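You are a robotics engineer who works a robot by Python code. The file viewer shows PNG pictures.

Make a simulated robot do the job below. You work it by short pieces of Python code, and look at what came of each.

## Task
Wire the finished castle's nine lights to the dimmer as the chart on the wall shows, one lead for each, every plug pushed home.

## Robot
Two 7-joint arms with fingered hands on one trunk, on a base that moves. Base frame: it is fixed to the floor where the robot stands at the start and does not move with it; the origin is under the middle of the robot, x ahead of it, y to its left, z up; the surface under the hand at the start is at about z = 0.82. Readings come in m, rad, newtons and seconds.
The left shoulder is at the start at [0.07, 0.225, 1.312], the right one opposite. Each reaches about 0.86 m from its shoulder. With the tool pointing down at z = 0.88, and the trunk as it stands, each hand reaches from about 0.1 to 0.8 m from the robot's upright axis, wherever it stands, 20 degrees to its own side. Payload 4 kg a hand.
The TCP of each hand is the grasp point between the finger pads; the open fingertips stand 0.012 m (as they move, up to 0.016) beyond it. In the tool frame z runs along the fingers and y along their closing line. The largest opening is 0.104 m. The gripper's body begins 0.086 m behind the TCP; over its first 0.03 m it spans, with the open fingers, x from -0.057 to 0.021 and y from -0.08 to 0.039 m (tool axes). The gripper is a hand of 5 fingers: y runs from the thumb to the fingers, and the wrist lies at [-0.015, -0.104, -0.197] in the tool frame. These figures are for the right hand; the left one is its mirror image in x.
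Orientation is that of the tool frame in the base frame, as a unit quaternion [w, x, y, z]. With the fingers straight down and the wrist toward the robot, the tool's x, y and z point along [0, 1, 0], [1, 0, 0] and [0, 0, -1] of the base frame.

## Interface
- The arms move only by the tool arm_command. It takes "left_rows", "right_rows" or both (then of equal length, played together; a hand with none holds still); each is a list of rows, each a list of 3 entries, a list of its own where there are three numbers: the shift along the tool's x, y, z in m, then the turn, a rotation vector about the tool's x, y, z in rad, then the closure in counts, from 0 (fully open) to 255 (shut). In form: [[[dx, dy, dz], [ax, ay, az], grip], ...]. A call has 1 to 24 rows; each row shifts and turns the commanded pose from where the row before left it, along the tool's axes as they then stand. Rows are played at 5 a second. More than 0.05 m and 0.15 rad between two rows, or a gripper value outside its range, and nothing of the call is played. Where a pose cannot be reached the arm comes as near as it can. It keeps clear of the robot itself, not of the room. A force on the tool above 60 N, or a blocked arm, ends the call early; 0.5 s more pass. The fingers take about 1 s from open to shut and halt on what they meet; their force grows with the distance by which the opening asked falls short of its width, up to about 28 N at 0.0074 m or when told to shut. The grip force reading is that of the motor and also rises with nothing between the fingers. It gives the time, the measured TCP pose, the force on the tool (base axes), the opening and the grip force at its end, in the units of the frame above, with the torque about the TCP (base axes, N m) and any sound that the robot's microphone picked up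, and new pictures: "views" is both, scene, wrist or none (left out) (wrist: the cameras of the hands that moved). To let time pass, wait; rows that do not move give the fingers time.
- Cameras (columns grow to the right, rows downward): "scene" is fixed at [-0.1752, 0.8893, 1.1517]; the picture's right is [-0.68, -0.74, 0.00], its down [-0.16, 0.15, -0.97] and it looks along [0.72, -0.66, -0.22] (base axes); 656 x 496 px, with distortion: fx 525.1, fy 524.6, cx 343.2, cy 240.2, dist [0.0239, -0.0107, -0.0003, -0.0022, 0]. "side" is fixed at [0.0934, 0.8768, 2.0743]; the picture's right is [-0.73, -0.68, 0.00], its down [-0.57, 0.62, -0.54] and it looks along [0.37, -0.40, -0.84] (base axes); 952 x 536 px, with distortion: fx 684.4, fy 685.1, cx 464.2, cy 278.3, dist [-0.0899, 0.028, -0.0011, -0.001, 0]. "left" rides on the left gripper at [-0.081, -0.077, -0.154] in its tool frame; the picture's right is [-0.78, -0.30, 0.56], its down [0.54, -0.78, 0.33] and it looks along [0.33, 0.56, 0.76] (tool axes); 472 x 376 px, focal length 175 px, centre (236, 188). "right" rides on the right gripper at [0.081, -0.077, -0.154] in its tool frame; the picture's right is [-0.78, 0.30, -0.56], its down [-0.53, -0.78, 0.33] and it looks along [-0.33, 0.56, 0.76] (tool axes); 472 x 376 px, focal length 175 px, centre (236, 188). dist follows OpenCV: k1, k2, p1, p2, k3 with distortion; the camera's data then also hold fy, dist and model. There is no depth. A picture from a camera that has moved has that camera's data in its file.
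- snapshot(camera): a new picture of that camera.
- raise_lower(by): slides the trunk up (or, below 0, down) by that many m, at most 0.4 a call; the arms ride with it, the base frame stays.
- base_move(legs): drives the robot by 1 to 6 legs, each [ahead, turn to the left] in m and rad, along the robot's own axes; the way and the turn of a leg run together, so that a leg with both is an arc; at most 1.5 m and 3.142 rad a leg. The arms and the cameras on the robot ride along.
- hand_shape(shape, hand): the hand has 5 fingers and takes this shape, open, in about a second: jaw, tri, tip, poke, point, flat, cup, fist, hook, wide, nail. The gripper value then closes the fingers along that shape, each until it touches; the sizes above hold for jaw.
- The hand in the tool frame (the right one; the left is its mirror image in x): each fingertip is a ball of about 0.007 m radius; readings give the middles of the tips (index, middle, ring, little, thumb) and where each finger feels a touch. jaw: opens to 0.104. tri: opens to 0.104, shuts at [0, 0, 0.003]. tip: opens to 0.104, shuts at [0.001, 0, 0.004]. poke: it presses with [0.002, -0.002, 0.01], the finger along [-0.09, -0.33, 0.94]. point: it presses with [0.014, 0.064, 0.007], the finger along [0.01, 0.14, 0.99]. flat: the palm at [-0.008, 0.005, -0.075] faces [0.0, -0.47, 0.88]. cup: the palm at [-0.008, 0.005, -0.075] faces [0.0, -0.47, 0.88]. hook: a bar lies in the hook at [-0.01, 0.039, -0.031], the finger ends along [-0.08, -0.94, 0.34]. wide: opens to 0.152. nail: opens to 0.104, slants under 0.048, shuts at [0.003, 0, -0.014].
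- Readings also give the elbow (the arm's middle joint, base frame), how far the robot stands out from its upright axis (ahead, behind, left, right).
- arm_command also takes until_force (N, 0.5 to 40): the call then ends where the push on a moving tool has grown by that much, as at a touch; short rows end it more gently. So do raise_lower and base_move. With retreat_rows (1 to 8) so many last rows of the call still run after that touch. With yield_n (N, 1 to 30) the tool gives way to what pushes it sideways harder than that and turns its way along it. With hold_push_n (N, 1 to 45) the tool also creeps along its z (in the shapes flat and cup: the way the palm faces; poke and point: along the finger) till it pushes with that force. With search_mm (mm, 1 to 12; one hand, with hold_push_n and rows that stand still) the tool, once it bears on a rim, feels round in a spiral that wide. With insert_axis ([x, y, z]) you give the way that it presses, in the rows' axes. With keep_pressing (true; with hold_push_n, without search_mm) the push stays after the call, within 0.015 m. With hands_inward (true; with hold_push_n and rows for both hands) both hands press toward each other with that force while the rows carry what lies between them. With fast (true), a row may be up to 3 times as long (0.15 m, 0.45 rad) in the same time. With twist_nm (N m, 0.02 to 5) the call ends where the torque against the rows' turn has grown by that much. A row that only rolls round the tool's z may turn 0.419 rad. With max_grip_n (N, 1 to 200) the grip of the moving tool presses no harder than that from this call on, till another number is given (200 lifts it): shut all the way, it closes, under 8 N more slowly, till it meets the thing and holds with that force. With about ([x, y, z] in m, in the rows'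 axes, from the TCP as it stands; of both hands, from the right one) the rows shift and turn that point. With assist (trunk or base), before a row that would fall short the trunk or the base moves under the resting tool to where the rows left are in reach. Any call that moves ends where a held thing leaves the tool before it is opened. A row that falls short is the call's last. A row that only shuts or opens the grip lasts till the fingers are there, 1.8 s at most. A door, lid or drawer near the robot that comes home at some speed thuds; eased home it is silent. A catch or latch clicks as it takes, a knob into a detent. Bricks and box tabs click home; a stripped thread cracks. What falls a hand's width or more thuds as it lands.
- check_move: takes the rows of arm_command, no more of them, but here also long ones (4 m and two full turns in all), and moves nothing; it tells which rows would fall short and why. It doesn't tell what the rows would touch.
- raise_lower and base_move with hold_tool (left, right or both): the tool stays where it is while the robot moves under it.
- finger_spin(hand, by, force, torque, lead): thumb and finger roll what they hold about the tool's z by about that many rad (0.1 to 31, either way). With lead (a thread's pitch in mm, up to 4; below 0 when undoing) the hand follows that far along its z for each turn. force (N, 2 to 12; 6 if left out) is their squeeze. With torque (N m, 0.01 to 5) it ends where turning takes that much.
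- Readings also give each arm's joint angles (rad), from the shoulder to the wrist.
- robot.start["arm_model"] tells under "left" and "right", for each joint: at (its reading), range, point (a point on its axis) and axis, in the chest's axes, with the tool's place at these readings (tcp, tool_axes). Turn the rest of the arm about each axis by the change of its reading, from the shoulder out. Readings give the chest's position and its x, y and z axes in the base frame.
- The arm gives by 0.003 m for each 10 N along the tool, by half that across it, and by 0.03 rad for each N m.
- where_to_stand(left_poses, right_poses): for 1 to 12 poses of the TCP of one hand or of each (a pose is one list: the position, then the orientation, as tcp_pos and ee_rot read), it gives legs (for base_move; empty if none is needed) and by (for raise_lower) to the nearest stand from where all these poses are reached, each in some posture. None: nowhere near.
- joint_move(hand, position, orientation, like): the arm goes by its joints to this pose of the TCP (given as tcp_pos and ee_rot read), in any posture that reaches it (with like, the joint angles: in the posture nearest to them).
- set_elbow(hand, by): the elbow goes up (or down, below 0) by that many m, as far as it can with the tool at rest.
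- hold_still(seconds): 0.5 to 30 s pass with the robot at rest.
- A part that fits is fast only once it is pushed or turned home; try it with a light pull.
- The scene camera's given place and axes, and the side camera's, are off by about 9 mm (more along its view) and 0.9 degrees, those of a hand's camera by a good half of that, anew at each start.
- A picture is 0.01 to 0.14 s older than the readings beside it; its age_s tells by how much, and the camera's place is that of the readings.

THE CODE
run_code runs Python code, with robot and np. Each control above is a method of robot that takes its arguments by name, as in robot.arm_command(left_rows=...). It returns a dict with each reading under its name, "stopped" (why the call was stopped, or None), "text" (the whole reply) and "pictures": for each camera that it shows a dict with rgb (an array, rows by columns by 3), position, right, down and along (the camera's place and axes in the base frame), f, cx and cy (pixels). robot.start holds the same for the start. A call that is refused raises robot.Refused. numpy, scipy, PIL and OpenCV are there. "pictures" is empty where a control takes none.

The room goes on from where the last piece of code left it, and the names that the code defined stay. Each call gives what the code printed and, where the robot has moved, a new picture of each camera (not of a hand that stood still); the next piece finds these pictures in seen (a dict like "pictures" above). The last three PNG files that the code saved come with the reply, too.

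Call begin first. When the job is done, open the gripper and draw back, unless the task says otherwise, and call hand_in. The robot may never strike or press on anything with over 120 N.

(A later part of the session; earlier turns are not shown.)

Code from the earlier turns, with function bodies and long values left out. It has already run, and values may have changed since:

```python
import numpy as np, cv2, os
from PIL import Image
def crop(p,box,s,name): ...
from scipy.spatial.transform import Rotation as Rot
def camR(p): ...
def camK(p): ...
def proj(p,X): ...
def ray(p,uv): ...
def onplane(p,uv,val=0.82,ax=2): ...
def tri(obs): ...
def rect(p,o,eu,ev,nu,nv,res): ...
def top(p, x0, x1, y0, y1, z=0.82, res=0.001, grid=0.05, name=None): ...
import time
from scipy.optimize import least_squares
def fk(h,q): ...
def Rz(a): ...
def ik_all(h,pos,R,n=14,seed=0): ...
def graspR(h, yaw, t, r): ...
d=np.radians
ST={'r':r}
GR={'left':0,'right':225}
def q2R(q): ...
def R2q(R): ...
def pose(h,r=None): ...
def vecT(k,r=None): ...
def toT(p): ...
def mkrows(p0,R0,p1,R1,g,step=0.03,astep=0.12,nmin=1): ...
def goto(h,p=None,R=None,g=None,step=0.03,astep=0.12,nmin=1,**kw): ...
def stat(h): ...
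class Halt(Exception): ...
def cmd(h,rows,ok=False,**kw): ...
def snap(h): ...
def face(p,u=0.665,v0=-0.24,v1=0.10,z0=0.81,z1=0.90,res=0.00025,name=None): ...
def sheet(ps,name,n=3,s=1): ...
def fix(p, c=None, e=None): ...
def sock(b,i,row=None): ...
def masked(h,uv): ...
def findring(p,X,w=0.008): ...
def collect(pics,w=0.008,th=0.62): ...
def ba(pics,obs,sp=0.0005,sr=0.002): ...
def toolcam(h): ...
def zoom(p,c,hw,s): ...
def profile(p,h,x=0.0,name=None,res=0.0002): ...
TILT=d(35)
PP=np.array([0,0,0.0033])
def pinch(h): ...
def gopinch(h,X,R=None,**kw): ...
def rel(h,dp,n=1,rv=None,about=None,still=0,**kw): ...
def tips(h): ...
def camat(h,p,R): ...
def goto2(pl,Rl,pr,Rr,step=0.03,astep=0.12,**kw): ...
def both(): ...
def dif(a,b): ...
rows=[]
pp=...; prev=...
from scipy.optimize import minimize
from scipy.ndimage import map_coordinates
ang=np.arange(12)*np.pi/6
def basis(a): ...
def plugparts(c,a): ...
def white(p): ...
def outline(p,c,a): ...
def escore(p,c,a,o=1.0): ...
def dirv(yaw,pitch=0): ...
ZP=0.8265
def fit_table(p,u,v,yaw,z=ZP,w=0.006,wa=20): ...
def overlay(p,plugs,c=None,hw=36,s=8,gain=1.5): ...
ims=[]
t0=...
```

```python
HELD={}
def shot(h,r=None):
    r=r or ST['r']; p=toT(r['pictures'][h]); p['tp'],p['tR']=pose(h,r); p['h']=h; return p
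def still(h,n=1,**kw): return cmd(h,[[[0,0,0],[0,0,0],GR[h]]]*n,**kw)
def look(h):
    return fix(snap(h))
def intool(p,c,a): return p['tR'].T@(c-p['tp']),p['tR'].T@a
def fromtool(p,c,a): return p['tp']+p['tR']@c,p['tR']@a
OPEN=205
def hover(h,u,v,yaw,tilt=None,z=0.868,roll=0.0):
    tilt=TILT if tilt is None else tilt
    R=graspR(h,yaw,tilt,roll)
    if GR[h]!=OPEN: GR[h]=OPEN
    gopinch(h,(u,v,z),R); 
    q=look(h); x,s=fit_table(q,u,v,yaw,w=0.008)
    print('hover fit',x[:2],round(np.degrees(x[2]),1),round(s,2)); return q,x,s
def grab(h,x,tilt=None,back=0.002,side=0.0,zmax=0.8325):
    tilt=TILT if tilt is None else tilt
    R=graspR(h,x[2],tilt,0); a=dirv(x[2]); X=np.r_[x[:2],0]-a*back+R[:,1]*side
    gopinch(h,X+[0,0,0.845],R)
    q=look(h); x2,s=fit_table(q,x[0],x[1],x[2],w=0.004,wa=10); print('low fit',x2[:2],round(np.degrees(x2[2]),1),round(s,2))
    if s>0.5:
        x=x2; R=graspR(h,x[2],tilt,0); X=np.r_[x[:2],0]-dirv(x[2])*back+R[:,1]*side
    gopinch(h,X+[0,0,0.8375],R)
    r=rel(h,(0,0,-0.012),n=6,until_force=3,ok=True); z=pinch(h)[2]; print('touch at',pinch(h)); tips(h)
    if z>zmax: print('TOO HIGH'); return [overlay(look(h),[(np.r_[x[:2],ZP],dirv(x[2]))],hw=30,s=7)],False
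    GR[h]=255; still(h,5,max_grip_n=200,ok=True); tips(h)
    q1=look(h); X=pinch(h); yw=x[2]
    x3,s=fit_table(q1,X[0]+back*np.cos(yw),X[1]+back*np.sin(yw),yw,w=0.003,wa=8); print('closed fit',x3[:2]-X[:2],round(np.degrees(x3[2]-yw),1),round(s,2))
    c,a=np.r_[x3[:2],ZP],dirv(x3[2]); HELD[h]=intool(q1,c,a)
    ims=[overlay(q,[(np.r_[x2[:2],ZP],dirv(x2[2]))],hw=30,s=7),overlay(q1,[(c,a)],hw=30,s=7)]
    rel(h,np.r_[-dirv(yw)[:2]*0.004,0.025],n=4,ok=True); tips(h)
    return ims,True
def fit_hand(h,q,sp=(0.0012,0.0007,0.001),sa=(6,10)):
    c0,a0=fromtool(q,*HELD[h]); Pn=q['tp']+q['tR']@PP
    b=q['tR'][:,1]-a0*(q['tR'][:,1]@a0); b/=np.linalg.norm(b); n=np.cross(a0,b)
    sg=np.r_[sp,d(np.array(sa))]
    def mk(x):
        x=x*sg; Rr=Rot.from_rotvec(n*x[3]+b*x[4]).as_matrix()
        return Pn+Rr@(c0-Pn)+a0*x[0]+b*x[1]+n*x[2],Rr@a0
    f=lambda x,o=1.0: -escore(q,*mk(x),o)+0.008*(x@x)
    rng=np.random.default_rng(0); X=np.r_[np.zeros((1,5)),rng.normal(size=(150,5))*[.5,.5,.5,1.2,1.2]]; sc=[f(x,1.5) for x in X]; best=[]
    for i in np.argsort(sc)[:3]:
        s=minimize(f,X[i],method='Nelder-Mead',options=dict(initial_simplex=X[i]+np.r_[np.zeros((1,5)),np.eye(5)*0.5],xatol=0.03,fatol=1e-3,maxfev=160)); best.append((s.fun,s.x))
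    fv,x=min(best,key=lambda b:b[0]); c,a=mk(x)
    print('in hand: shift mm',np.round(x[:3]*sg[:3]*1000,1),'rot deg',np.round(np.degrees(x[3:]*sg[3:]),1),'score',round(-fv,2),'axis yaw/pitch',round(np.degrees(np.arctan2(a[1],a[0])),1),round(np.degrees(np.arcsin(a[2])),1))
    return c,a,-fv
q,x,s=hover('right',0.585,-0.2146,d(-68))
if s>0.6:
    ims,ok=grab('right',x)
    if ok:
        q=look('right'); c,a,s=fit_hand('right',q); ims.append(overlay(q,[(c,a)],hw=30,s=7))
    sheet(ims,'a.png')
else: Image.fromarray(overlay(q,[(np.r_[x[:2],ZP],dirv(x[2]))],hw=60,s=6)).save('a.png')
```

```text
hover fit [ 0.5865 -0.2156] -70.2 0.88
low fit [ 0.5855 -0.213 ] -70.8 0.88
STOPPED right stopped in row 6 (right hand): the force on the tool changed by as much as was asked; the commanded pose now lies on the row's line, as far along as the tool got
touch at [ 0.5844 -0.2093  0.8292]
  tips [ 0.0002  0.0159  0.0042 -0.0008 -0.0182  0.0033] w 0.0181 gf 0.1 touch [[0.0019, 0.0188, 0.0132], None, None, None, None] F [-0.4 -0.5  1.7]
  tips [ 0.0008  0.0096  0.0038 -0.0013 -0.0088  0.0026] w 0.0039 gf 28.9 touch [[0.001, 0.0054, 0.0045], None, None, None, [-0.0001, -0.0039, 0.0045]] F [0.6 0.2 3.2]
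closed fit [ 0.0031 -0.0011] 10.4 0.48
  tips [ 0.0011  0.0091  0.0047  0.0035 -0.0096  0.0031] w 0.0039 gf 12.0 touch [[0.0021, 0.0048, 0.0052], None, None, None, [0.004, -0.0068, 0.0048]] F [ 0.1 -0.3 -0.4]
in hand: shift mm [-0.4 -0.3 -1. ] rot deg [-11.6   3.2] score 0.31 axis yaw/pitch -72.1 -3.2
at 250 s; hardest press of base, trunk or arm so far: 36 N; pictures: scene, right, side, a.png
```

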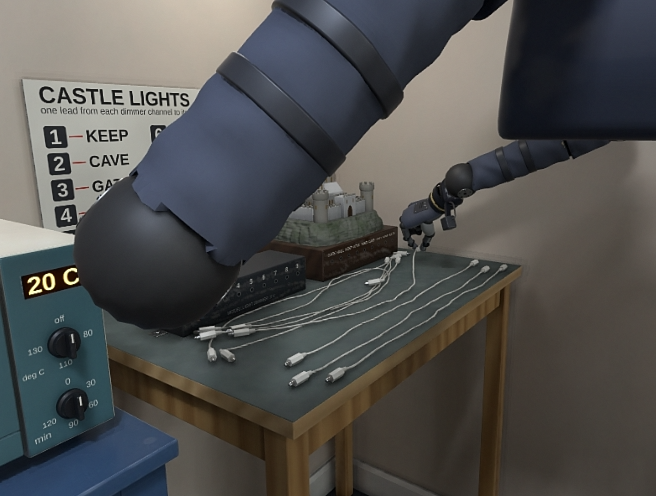

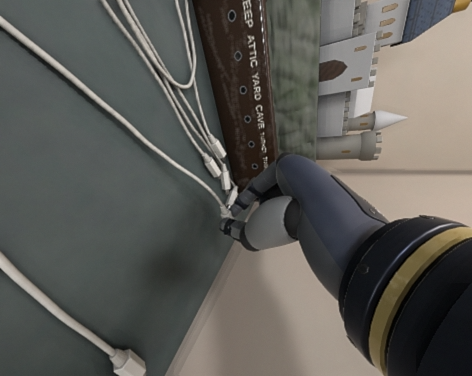

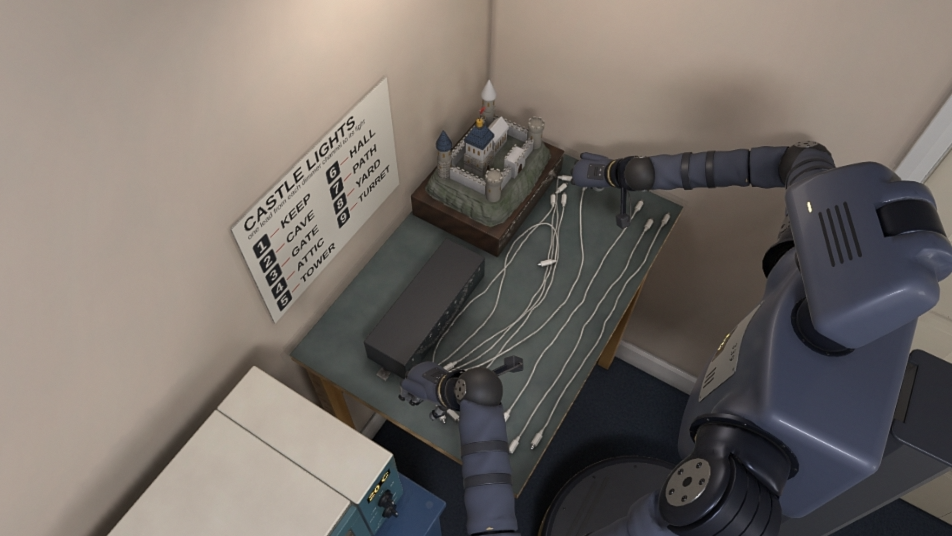

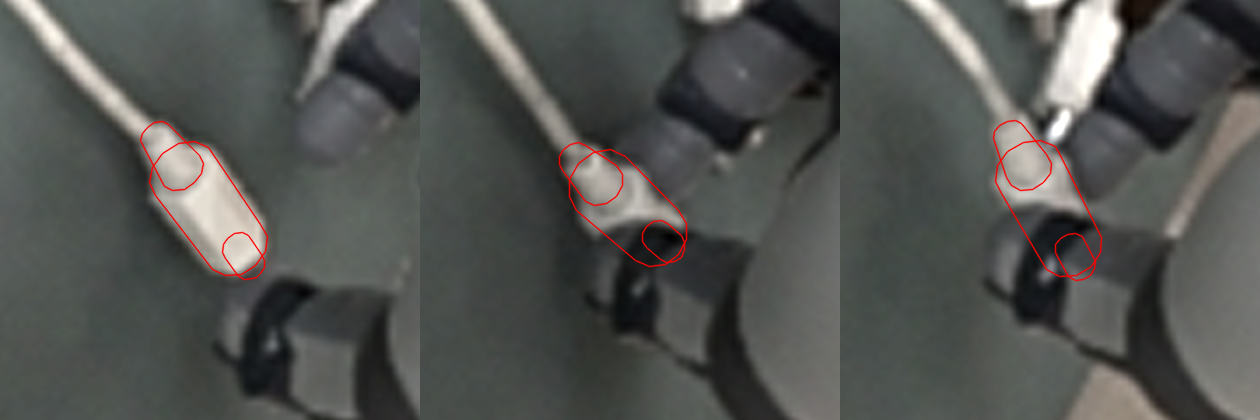

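```python
Ri=graspR('right',0,TILT,0)
Rl=graspR('left',d(15),d(30),d(-20))
goto2((0.56,0.33,0.93),graspR('left',d(40),d(25),d(-10)),np.array([0.575,-0.14,0.885]),graspR('right',d(-35),TILT,0),step=0.025)
S=sock('C',2)
goto2((0.615,0.14,0.895),Rl,S+[-0.045,0,0.003]-Ri@PP,Ri,step=0.025,views='both'); tips('right'); stat('left')
pl=fix(shot('left')); pr=fix(shot('right')); ps=toT(ST['r']['pictures']['scene'])
HELD['right']=(PP+np.array([-np.cos(TILT),0,np.sin(TILT)])*0.002+np.array([np.sin(TILT),0,np.cos(TILT)])*0.002,np.array([-np.cos(TILT),0,np.sin(TILT)]))
c,a=fromtool(pr,*HELD['right'])
sheet([overlay(q,[(c,a)],hw=28,s=8) for q in (pr,pl,ps)]+[np.clip(zoom(q,proj(q,c),28,8)[0]*1.5,0,255).astype(np.uint8) for q in (pr,pl,ps)],'a.png')
```

```text
tips [ 0.0011  0.0079  0.0044  0.0016 -0.0103  0.0034] w 0.0057 gf 12.8 touch [[0.0023, 0.0056, 0.0054], None, None, None, [0.0021, -0.0053, 0.0047]] F [-0.2  0.1  0.4]
left p [0.6159 0.1434 0.8956] F [-0.   0.3 -0.4] w 0.0327 gf 0.0 elb [0.35  0.547 1.067] q [ 0.73  0.08 -1.31  1.3   0.13 -0.47  0.12]
at 260 s; hardest press of base, trunk or arm so far: 36 N; pictures: scene, right, left, side, a.png
```

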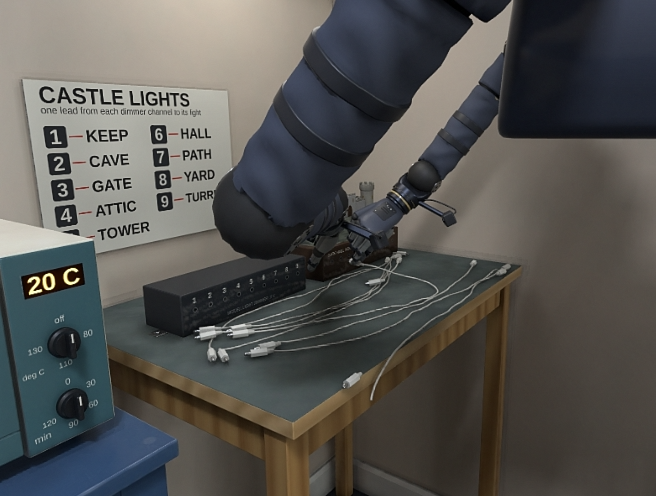

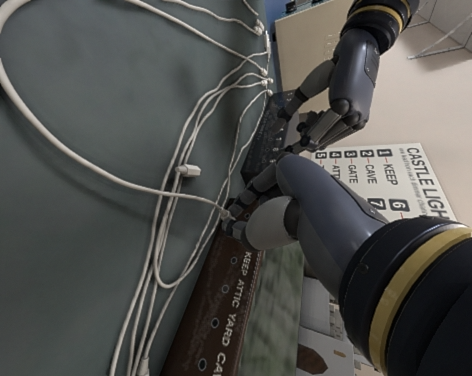

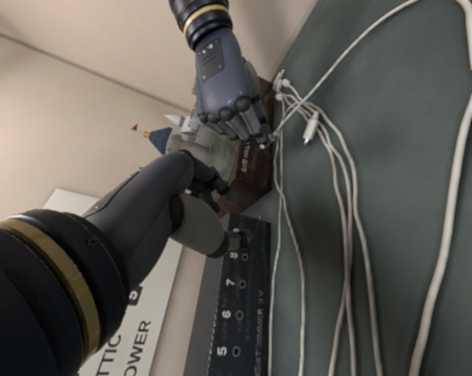

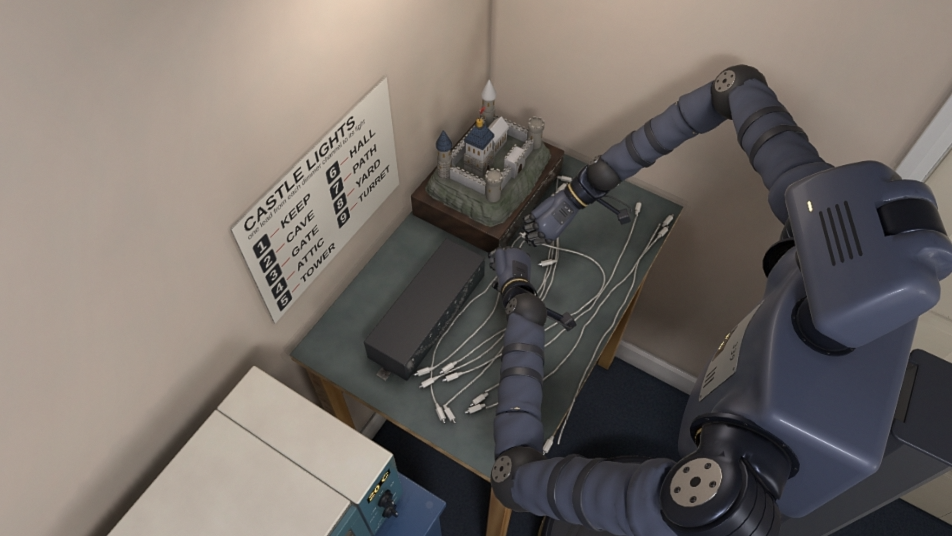

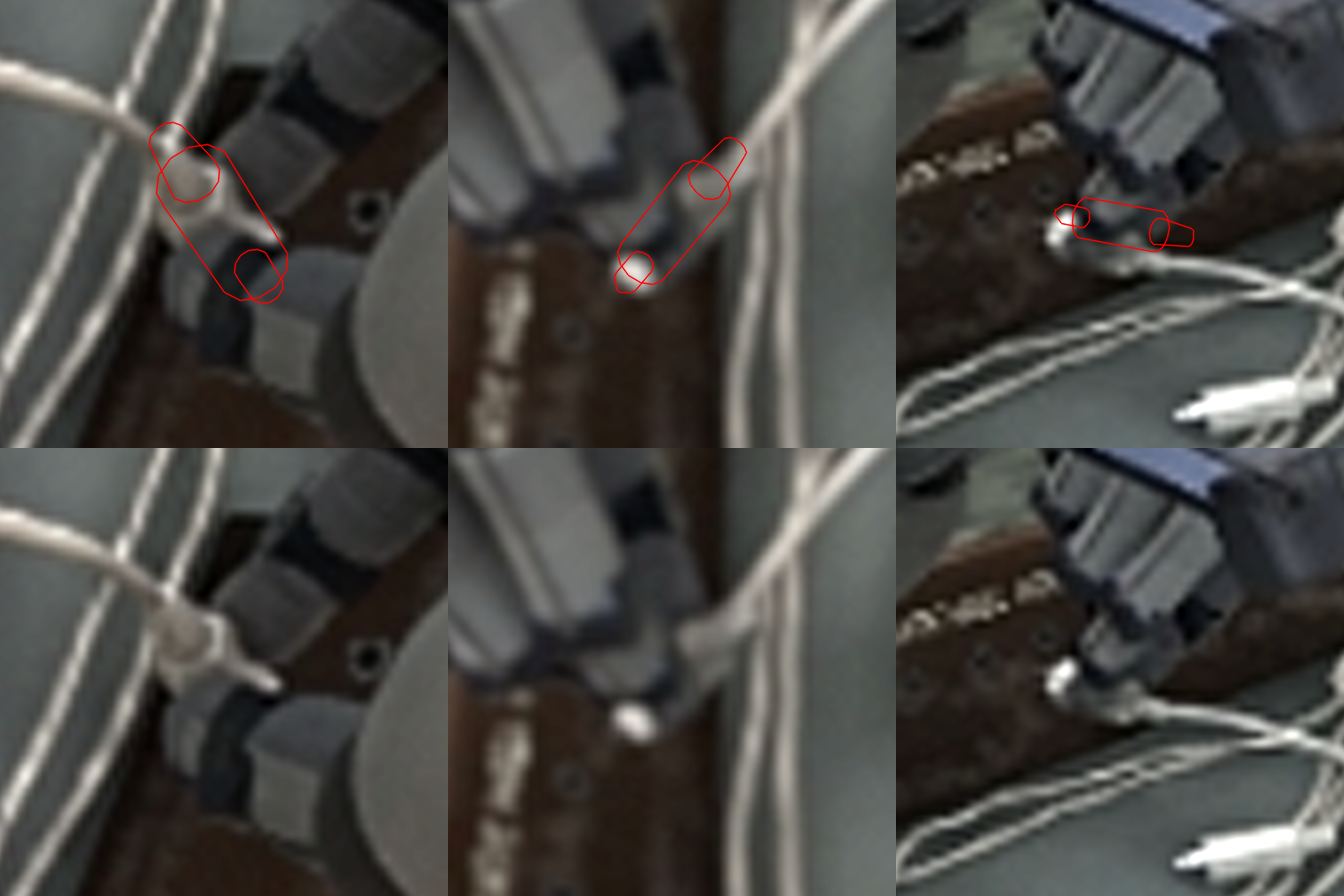

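```python
def refine(q,w=0.004,th=0.6,skip=(),sp=0.0008,sr=0.002,verbose=True):
    # refine the camera pose of one picture from the visible socket rings; returns corrected camera (tp, tR moved along)
    obs=[]
    for b in 'CD':
        for i in range(1,10):
            if (b,i) in skip: continue
            X=sock(b,i); uv=proj(q,X)
            if 'h' in q and masked(q['h'],uv): continue
            sc=np.linalg.svd(np.stack([proj(q,X+[0,.001,0])-uv,proj(q,X+[0,0,.001])-uv]))[1]
            if sc[1]<0.45: continue
            s,Y=findring(q,X,w)
            if s>th: obs.append((X,proj(q,Y),b,i,s))
    if not obs:
        if verbose: print('no rings')
        return q
    def mk(e):
        E=Rot.from_rotvec(e[3:]).as_matrix(); o=dict(q); o['position']=q['tp']+e[:3]+E@(q['position']-q['tp'])
        for k in('right','down','along'): o[k]=E@q[k]
        o['tp']=q['tp']+e[:3]; o['tR']=E@q['tR']; return o
    sg=np.array([sp]*3+[sr]*3)
    f=lambda x: np.r_[((proj(mk(x*sg),[o[0] for o in obs])-[o[1] for o in obs])/0.2).ravel(),x]
    s=least_squares(f,np.zeros(6),loss='soft_l1')
    if verbose: print('rings',[(o[2],o[3]) for o in obs],'shift mm',np.round(s.x[:3]*sp*1000,1),'res',np.round(abs(s.fun[:-6]).max()*0.2,2))
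    return mk(s.x*sg)
pr2=refine(pr); pl2=refine(pl)
ims=[]
for q in (pr2,pl2):
    im,m=zoom(q,proj(q,c),18,18); ims.append(np.clip(im*1.8,0,255).astype(np.uint8))
    o=overlay(q,[fromtool(pr2,*HELD['right'])],c=proj(q,c),hw=18,s=18,gain=1.8); ims.append(o)
sheet(ims,'a.png',n=2)
sd=toT(seen['side']); sc_=toT(seen['scene'])
Image.fromarray(np.vstack([top(x,0.30,0.68,-0.32,0.53,z=0.824,res=0.0007,grid=0.05) for x in (toT(ST['r']['pictures']['scene']),sd)])).save('b.png')
```

```text
rings [('C', 4), ('C', 5), ('C', 6)] shift mm [-0.2  0.3 -1.5] res 0.17
rings [('D', 5), ('D', 6), ('D', 7)] shift mm [ 0.2 -0.4 -0.4] res 0.15
at 260 s; hardest press of base, trunk or arm so far: 36 N; pictures: a.png, b.png
```

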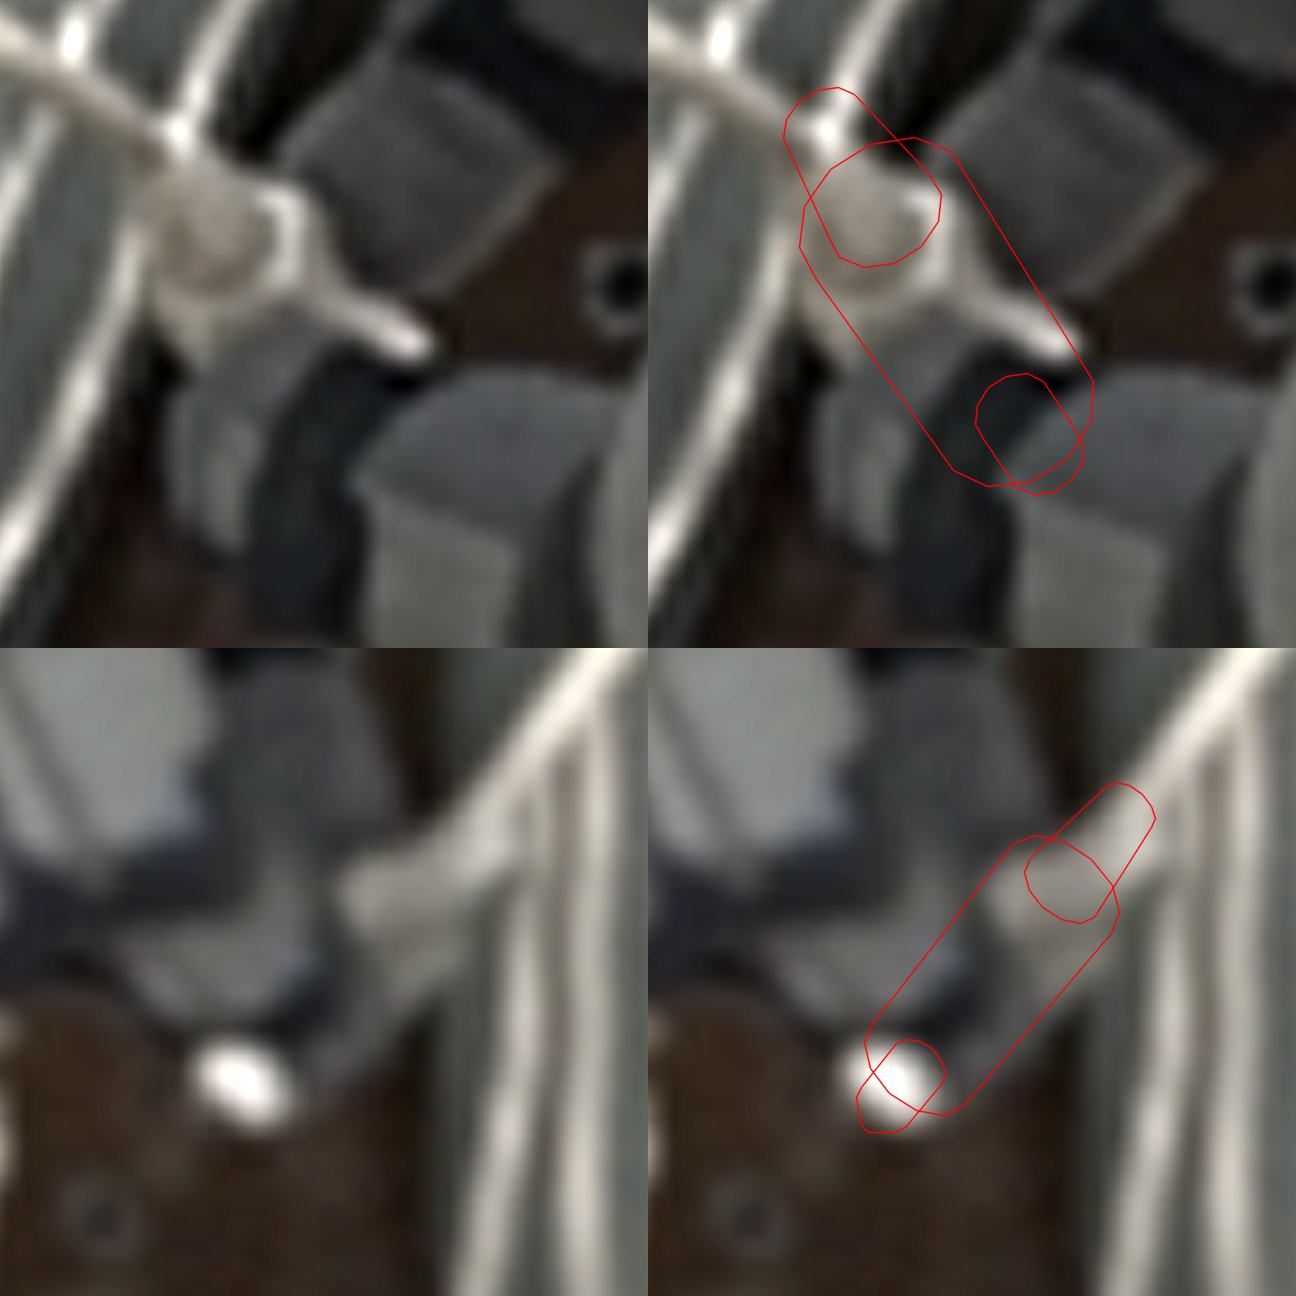

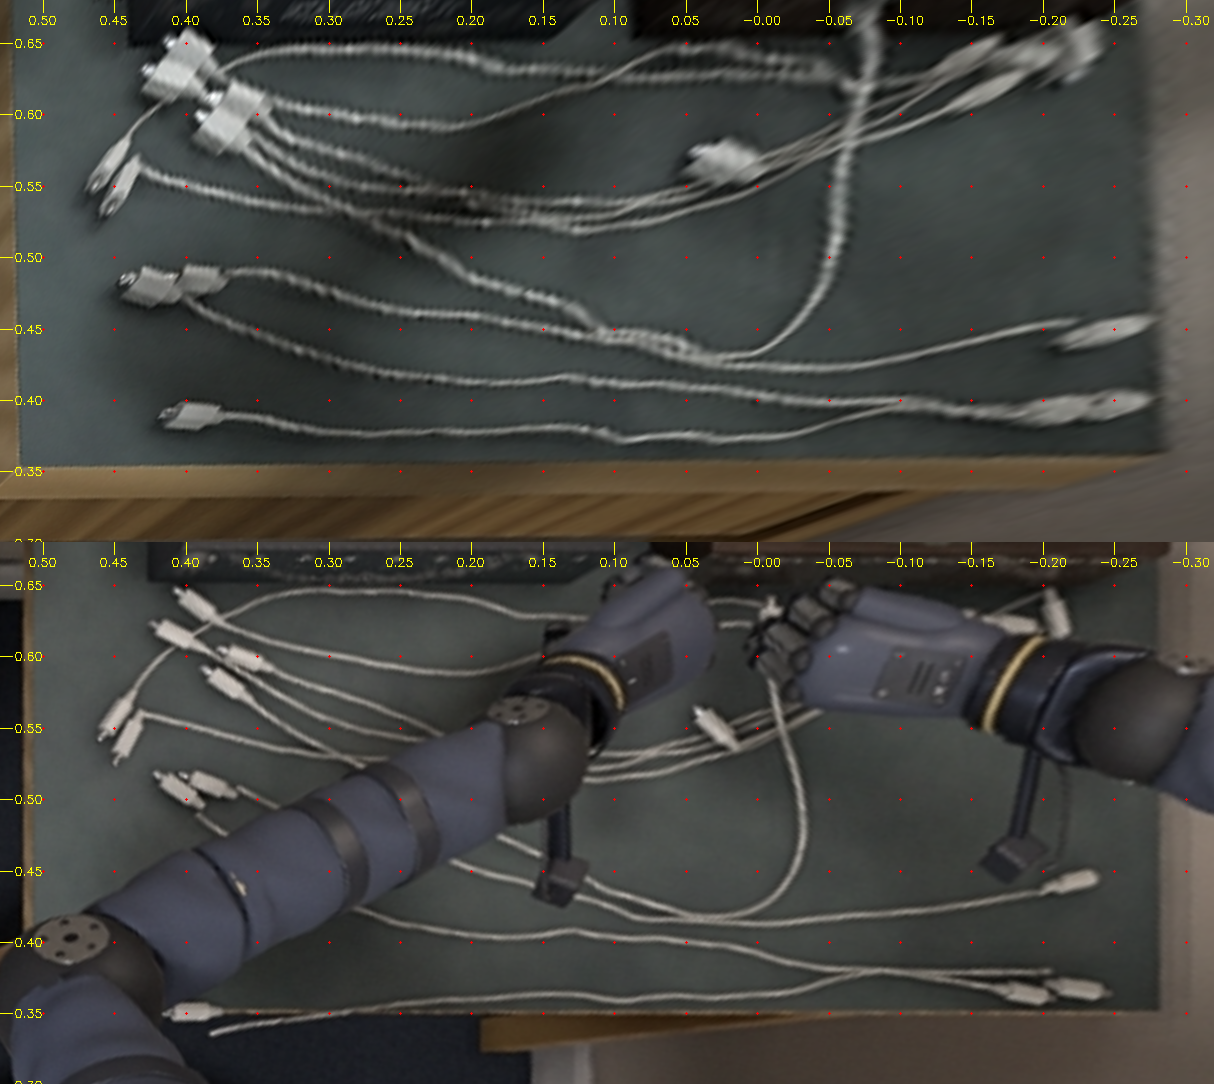

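```python
def unz(q,cc,xy,hw=18,s=18): return np.array(xy)/s+proj(q,cc)-hw
X1,e1=tri([(pr2,unz(pr2,c,(165,165))),(pl2,unz(pl2,c,(505,182)))])
X2,e2=tri([(pr2,unz(pr2,c,(408,338))),(pl2,unz(pl2,c,(240,437)))])
Pn=pr2['tp']+pr2['tR']@PP
print((X1-Pn)*1000,e1,(X2-Pn)*1000,e2)
# joint edge fit, fingers masked
def fingmask(q,tp,tR,ft,own):
    m=np.zeros(q['rgb'].shape[:2],np.uint8)
    ft=np.array(ft)
    for j,(X,dv,L) in enumerate(((ft[4],np.array([0,-0.55,-0.83]),0.03),(ft[0],np.array([0,0.6,-0.8]),0.02))):
        if (own and j==1) or (not own and j==0): continue
        for t in np.linspace(0,L,12):
            Y=tp+tR@(X+dv*t); uv=proj(q,Y); rad=(0.0072+t*0.12)*q['f']/((Y-q['position'])@q['along'])
            cv2.circle(m,(int(uv[0]*16),int(uv[1]*16)),int((rad+0.8)*16),1,-1,cv2.LINE_8,4)
    return m
def escore2(p,c,a,o=1.0):
    pts,n,l=outline(p,c,a); W=white(p)
    s=lambda q,W=W: map_coordinates(W,[q[:,1],q[:,0]],order=1,mode='nearest')
    g=s(pts-n*o)-s(pts+n*o); vis=1-s(pts,p['M'])
    return ((np.tanh(g/0.4)*vis+0.3*(1-vis))*l).sum()/l.sum()
def fit2(views,q,held,sp=(0.002,0.0008,0.0012),sa=(7,10),lam=0.006):
    c0,a0=fromtool(q,*held); Pn=q['tp']+q['tR']@PP
    b=q['tR'][:,1]-a0*(q['tR'][:,1]@a0); b/=np.linalg.norm(b); n=np.cross(a0,b)
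    sg=np.r_[sp,d(np.array(sa))]
    def mk(x):
        x=x*sg; Rr=Rot.from_rotvec(n*x[3]+b*x[4]).as_matrix()
        return Pn+Rr@(c0-Pn)+a0*x[0]+b*x[1]+n*x[2],Rr@a0
    f=lambda x,o=1.0: -sum(escore2(v,*mk(x),o) for v in views)+lam*(x@x)
    rng=np.random.default_rng(0); X=np.r_[np.zeros((1,5)),rng.normal(size=(200,5))*[.8,.6,.6,1.2,1.2]]; sc=[f(x,1.3) for x in X]; best=[]
    for i in np.argsort(sc)[:4]:
        s=minimize(f,X[i],method='Nelder-Mead',options=dict(initial_simplex=X[i]+np.r_[np.zeros((1,5)),np.eye(5)*0.5],xatol=0.03,fatol=1e-3,maxfev=200)); best.append((s.fun,s.x))
    fv,x=min(best,key=lambda b:b[0]); c,a=mk(x)
    print('in hand: c-pinch mm',np.round((c-Pn)*1000,1),'score',round(-fv,2),'axis yaw/pitch',round(np.degrees(np.arctan2(a[1],a[0])),1),round(np.degrees(np.arcsin(a[2])),1),'tip-pinch',np.round((c+a*0.021-Pn)*1000,1))
    return c,a,-fv
ft=ST['r']['right_fingertips']
pr2['M']=fingmask(pr2,pr2['tp'],pr2['tR'],ft,True).astype(np.float32); pl2['M']=fingmask(pl2,pr2['tp'],pr2['tR'],ft,False).astype(np.float32)
ims=[]
for views in ([pr2],[pr2,pl2]):
    c1,a1,s=fit2(views,pr2,HELD['right'])
    for q in (pr2,pl2): 
        o=overlay(q,[(c1,a1)],c=proj(q,c),hw=18,s=14,gain=1.8)
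        mm=zoom({'rgb':q['M']},proj(q,c),18,14)[0]; cs,_=cv2.findContours((mm>0.5).astype(np.uint8),cv2.RETR_LIST,cv2.CHAIN_APPROX_NONE); cv2.drawContours(o,cs,-1,(0,255,0),1)
        ims.append(o)
sheet(ims,'a.png',n=2)
```

```text
[-17.4271  -1.0936  -4.6444] [array([-1. , -0.4]), array([-0.8,  0.1])] [12.8048  4.9029  0.6966] [array([0.6, 0.2]), array([0.5, 0. ])]
in hand: c-pinch mm [ 1.  -0.1 -3.1] score 0.51 axis yaw/pitch 5.9 -0.3 tip-pinch [21.9  2.  -3.2]
in hand: c-pinch mm [ 1.7 -0.  -3.1] score 0.95 axis yaw/pitch 4.8 1.0 tip-pinch [22.6  1.7 -2.8]
at 260 s; hardest press of base, trunk or arm so far: 36 N; pictures: a.png
```

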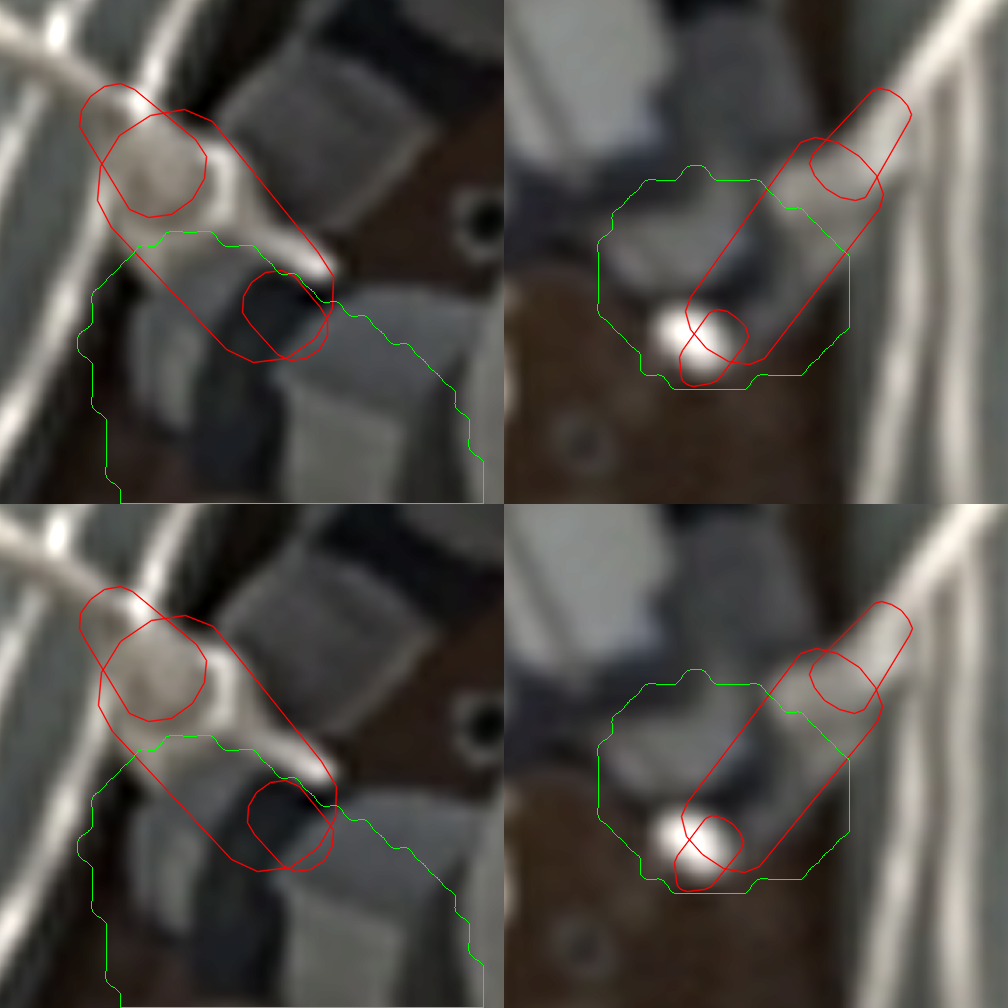

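```python
HELD['right']=intool(pr2,Pn+np.array([.0022,.0003,-.0035]),dirv(d(6),d(1)))
TIPL=0.0212
def rot_between(a,b):
    v=np.cross(a,b); s=np.linalg.norm(v)
    return np.eye(3) if s<1e-9 else Rot.from_rotvec(v/s*np.arctan2(s,a@b)).as_matrix()
def align(h,tp,tR,target,R=None,off=np.zeros(3),**kw):
    # tp,tR: best estimate of the present tool pose; bring the pin tip to target with the axis along +u
    ct,at=HELD[h]; R=tR if R is None else R
    R1=rot_between(R@at,np.array([1.,0,0]))@R; p1=target+off-R1@(ct+at*TIPL)
    rows=mkrows(tp,tR,p1,R1,GR[h],step=0.02,astep=0.1,nmin=2)+[[[0,0,0],[0,0,0],GR[h]]]
    return cmd(h,rows,**kw)
def tipnow(h,q=None):
    tp,tR=pose(h) if q is None else (q['tp'],q['tR']); ct,at=HELD[h]; return tp+tR@(ct+at*TIPL)
def view_held(h,skip=()):
    q=refine(fix(shot(h)),skip=skip); q['M']=fingmask(q,q['tp'],q['tR'],ST['r'][h+'_fingertips'],True).astype(np.float32); return q
S=sock('C',2); ims=[]
align('right',pr2['tp'],pr2['tR'],S-[0.006,0,0],views='wrist'); tips('right')
q=view_held('right'); c1,a1,s=fit2([q],q,HELD['right'],sp=(0.001,0.0005,0.0007),sa=(4,5)); ims.append(overlay(q,[(c1,a1)],hw=24,s=9))
print('tip-sock',(tipnow('right',q)-S)*1000,(c1+a1*TIPL-S)*1000)
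align('right',q['tp'],q['tR'],S-[0.003,0,0]); t0_=tipnow('right')
r=rel('right',(0.014,0,0),n=10,until_force=4,ok=True,views='both'); tips('right'); print('tip-sock',(tipnow('right')-S)*1000)
q=view_held('right'); print('tip-sock vis',(tipnow('right',q)-S)*1000); ims.append(overlay(q,[fromtool(q,*HELD['right'])],hw=24,s=9))
ql=refine(fix(shot('left'))); ims.append(overlay(ql,[fromtool(q,*HELD['right'])],hw=24,s=9))
sheet(ims,'a.png')
```

```text
>> heard thud, thud, thud, thud
  tips [ 0.0005  0.0096  0.0044 -0.0003 -0.0099  0.0022] w 0.0054 gf 5.4 touch [[0.0013, 0.0044, 0.0065], None, None, None, [0.0015, -0.0058, 0.005]] F [0.7 0.4 0.1]
rings [('C', 4), ('C', 5), ('C', 6)] shift mm [-0.3 -0.8  0.1] res 0.14
in hand: c-pinch mm [ 0.7 -0.5 -5.3] score 0.58 axis yaw/pitch -2.4 1.3 tip-pinch [21.6 -1.3 -4.8]
tip-sock [-5.6455 -2.1214  2.0362] [-7.1521 -3.5032  0.7718]
STOPPED right stopped in row 1 (right hand): the held thing left the tool; the commanded pose is now the measured one
right p [0.6311 0.0049 0.8688] F [-0.9  0.8  0.5] w 0.0003 gf 28.0 elb [ 0.334 -0.169  1.277] q [ 1.47  0.95 -2.35  1.44  0.49  0.27  0.07]
Traceback (most recent call last):
  File "code36", line 21, in <module>
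    align('right',q['tp'],q['tR'],S-[0.003,0,0]); t0_=tipnow('right')
    ~~~~~^^^^^^^^^^^^^^^^^^^^^^^^^^^^^^^^^^^^^^^
  File "code36", line 12, in align
    return cmd(h,rows,**kw)
  File "code10", line 10, in cmd
    if not ok: stat(h); raise Halt(r['stopped'])
                        ^^^^^^^^^^^^^^^^^^^^^^^^
Halt: stopped in row 1 (right hand): the held thing left the tool; the commanded pose is now the measured one
at 268 s; hardest press of base, trunk or arm so far: 36 N; pictures: scene, right, side
```

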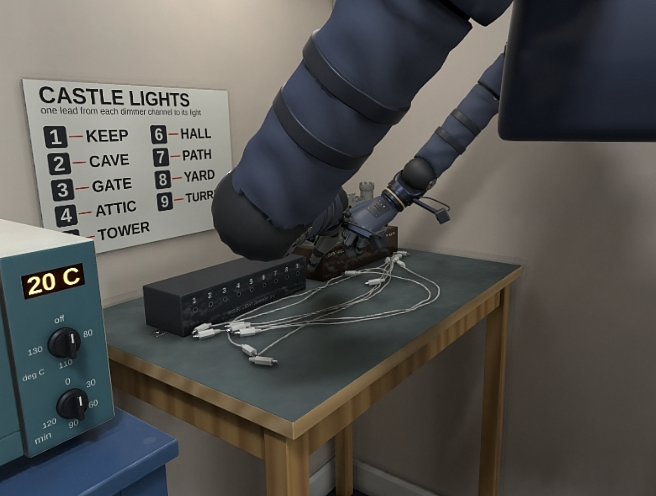

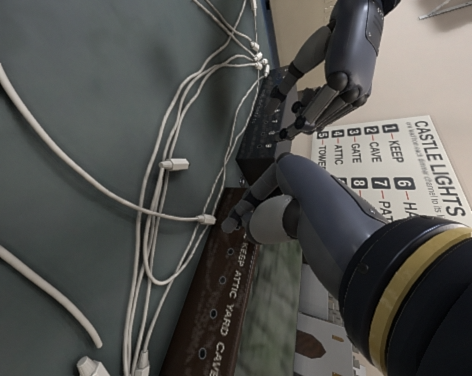

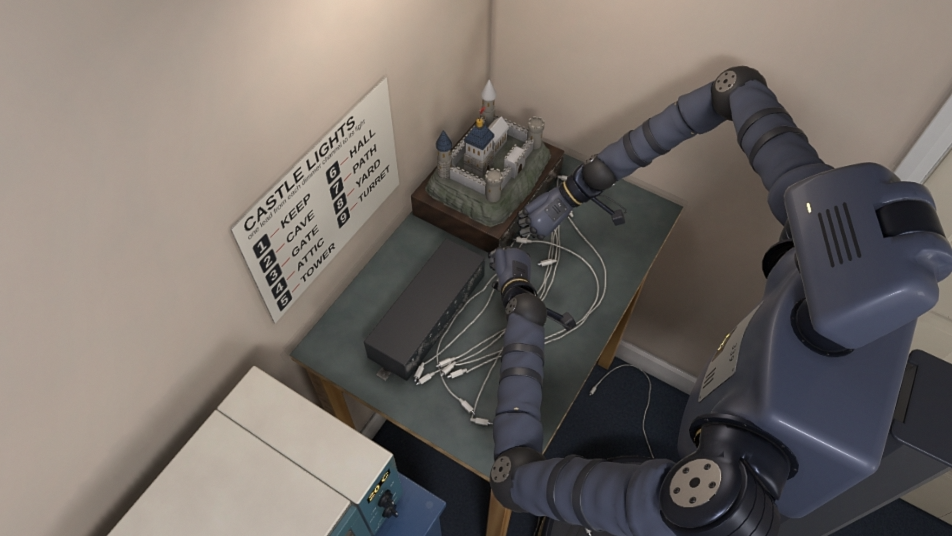

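```python
GR['right']=190
goto2((0.61,0.17,0.905),graspR('left',0,d(30),0),(0.58,0.0,0.91),graspR('right',d(-20),d(25),0))
goto('right',(0.535,0.02,0.96),graspR('right',d(-90),0,0)); stat('right')
r=robot.hand_shape(shape='nail',hand='right'); ST['r']=r
ims=[]
for g in (200,228):
    GR['right']=g; r=still('right',3,max_grip_n=5); tips('right'); print(r['right_fingertips'])
    p=snap('left'); ims.append(profile(p,'right'))
Image.fromarray(np.hstack(ims)).save('a.png')
```

```text
right p [0.5351 0.0192 0.9583] F [-0.1 -0.5  0.9] w 0.0279 gf 0.1 elb [ 0.254 -0.217  1.28 ] q [ 1.42  1.25 -1.93  2.12  0.56 -0.9   1.33]
  tips [ 0.0033  0.0191 -0.0139  0.0021 -0.0195 -0.0146] w 0.0229 gf 0.0 touch None F [-0.2 -1.1  0.3]
[[0.0033, 0.0191, -0.0139], [-0.0093, -0.0041, -0.0471], [-0.0251, -0.0067, -0.0551], [-0.0368, -0.0077, -0.0609], [0.0021, -0.0195, -0.0146]]
  tips [ 0.0024  0.0127 -0.014   0.003  -0.0138 -0.0153] w 0.012 gf 0.0 touch None F [-0.  -0.6  0.4]
[[0.0024, 0.0127, -0.014], [-0.0093, -0.0041, -0.0471], [-0.0251, -0.0067, -0.0551], [-0.036, -0.0084, -0.0613], [0.003, -0.0138, -0.0153]]
at 286 s; hardest press of base, trunk or arm so far: 36 N; pictures: scene, right, left, side, a.png
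```

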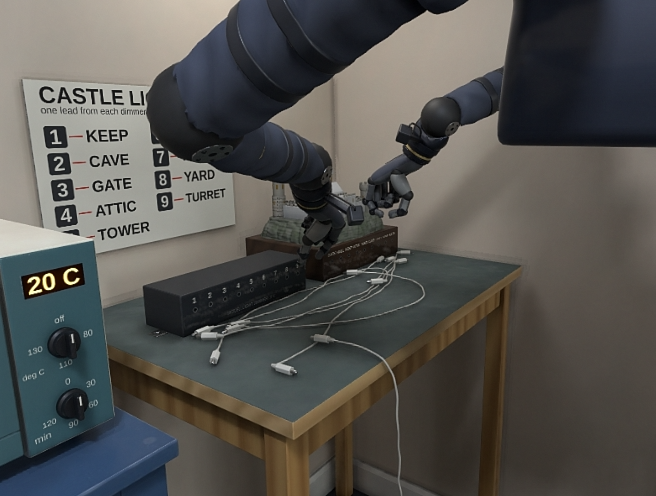

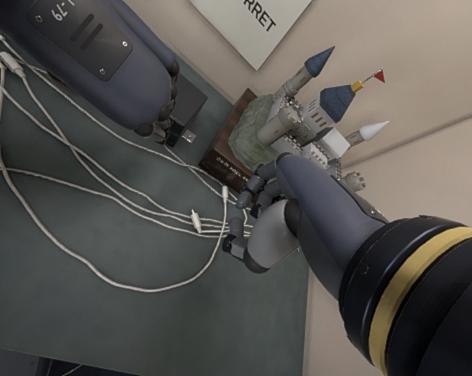

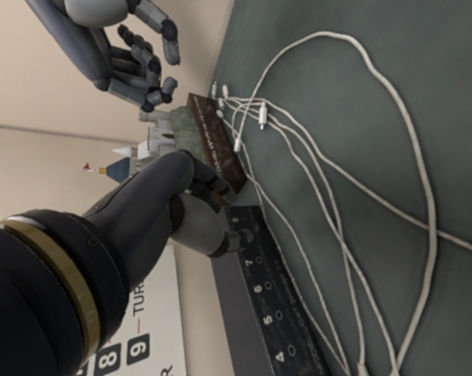

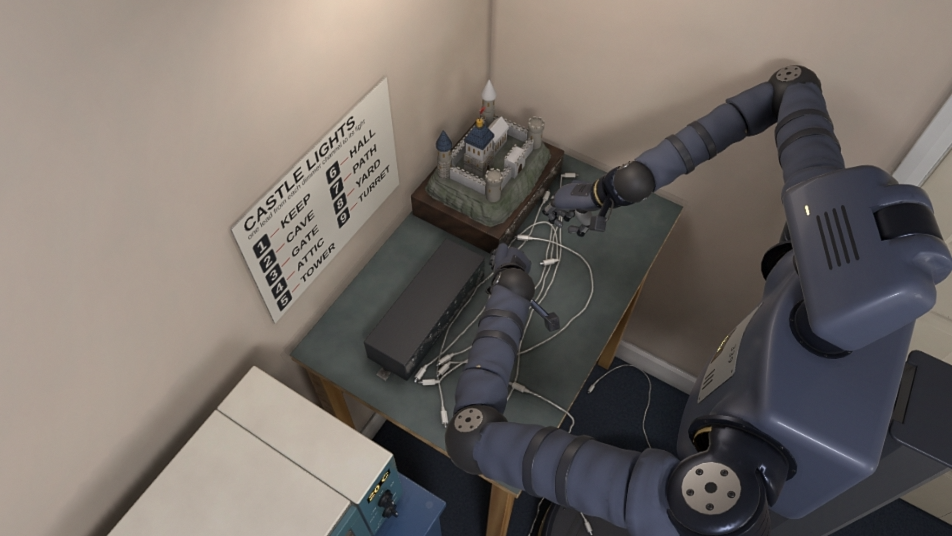

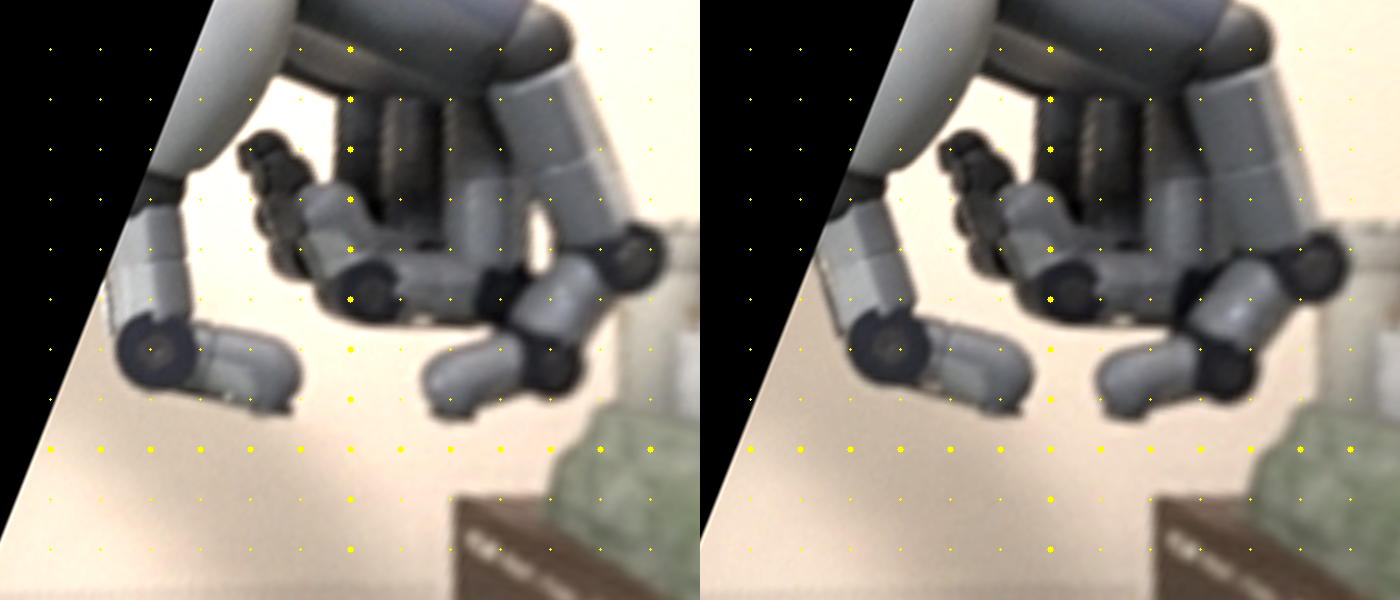

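```python
def seenp(h):
    p=toT(seen[h])
    if h in('left','right'):
        # tool pose from the camera's nominal mount
        p['h']=h; p['tp'],p['tR']=pose(h); return fix(p)
    return p
a=top(seenp('side'),0.33,0.68,-0.30,0.52,z=0.824,res=0.0006,grid=0.05); b=top(seenp('scene'),0.33,0.68,-0.30,0.52,z=0.824,res=0.0006,grid=0.05)
Image.fromarray(np.vstack([a,b])).save('a.png')
a=top(seenp('left'),0.33,0.68,-0.30,0.52,z=0.824,res=0.0006,grid=0.05); b=top(seenp('right'),0.33,0.68,-0.30,0.52,z=0.824,res=0.0006,grid=0.05)
Image.fromarray(np.vstack([a,b])).save('b.png')
```

```text
at 286 s; hardest press of base, trunk or arm so far: 36 N; pictures: a.png, b.png
```

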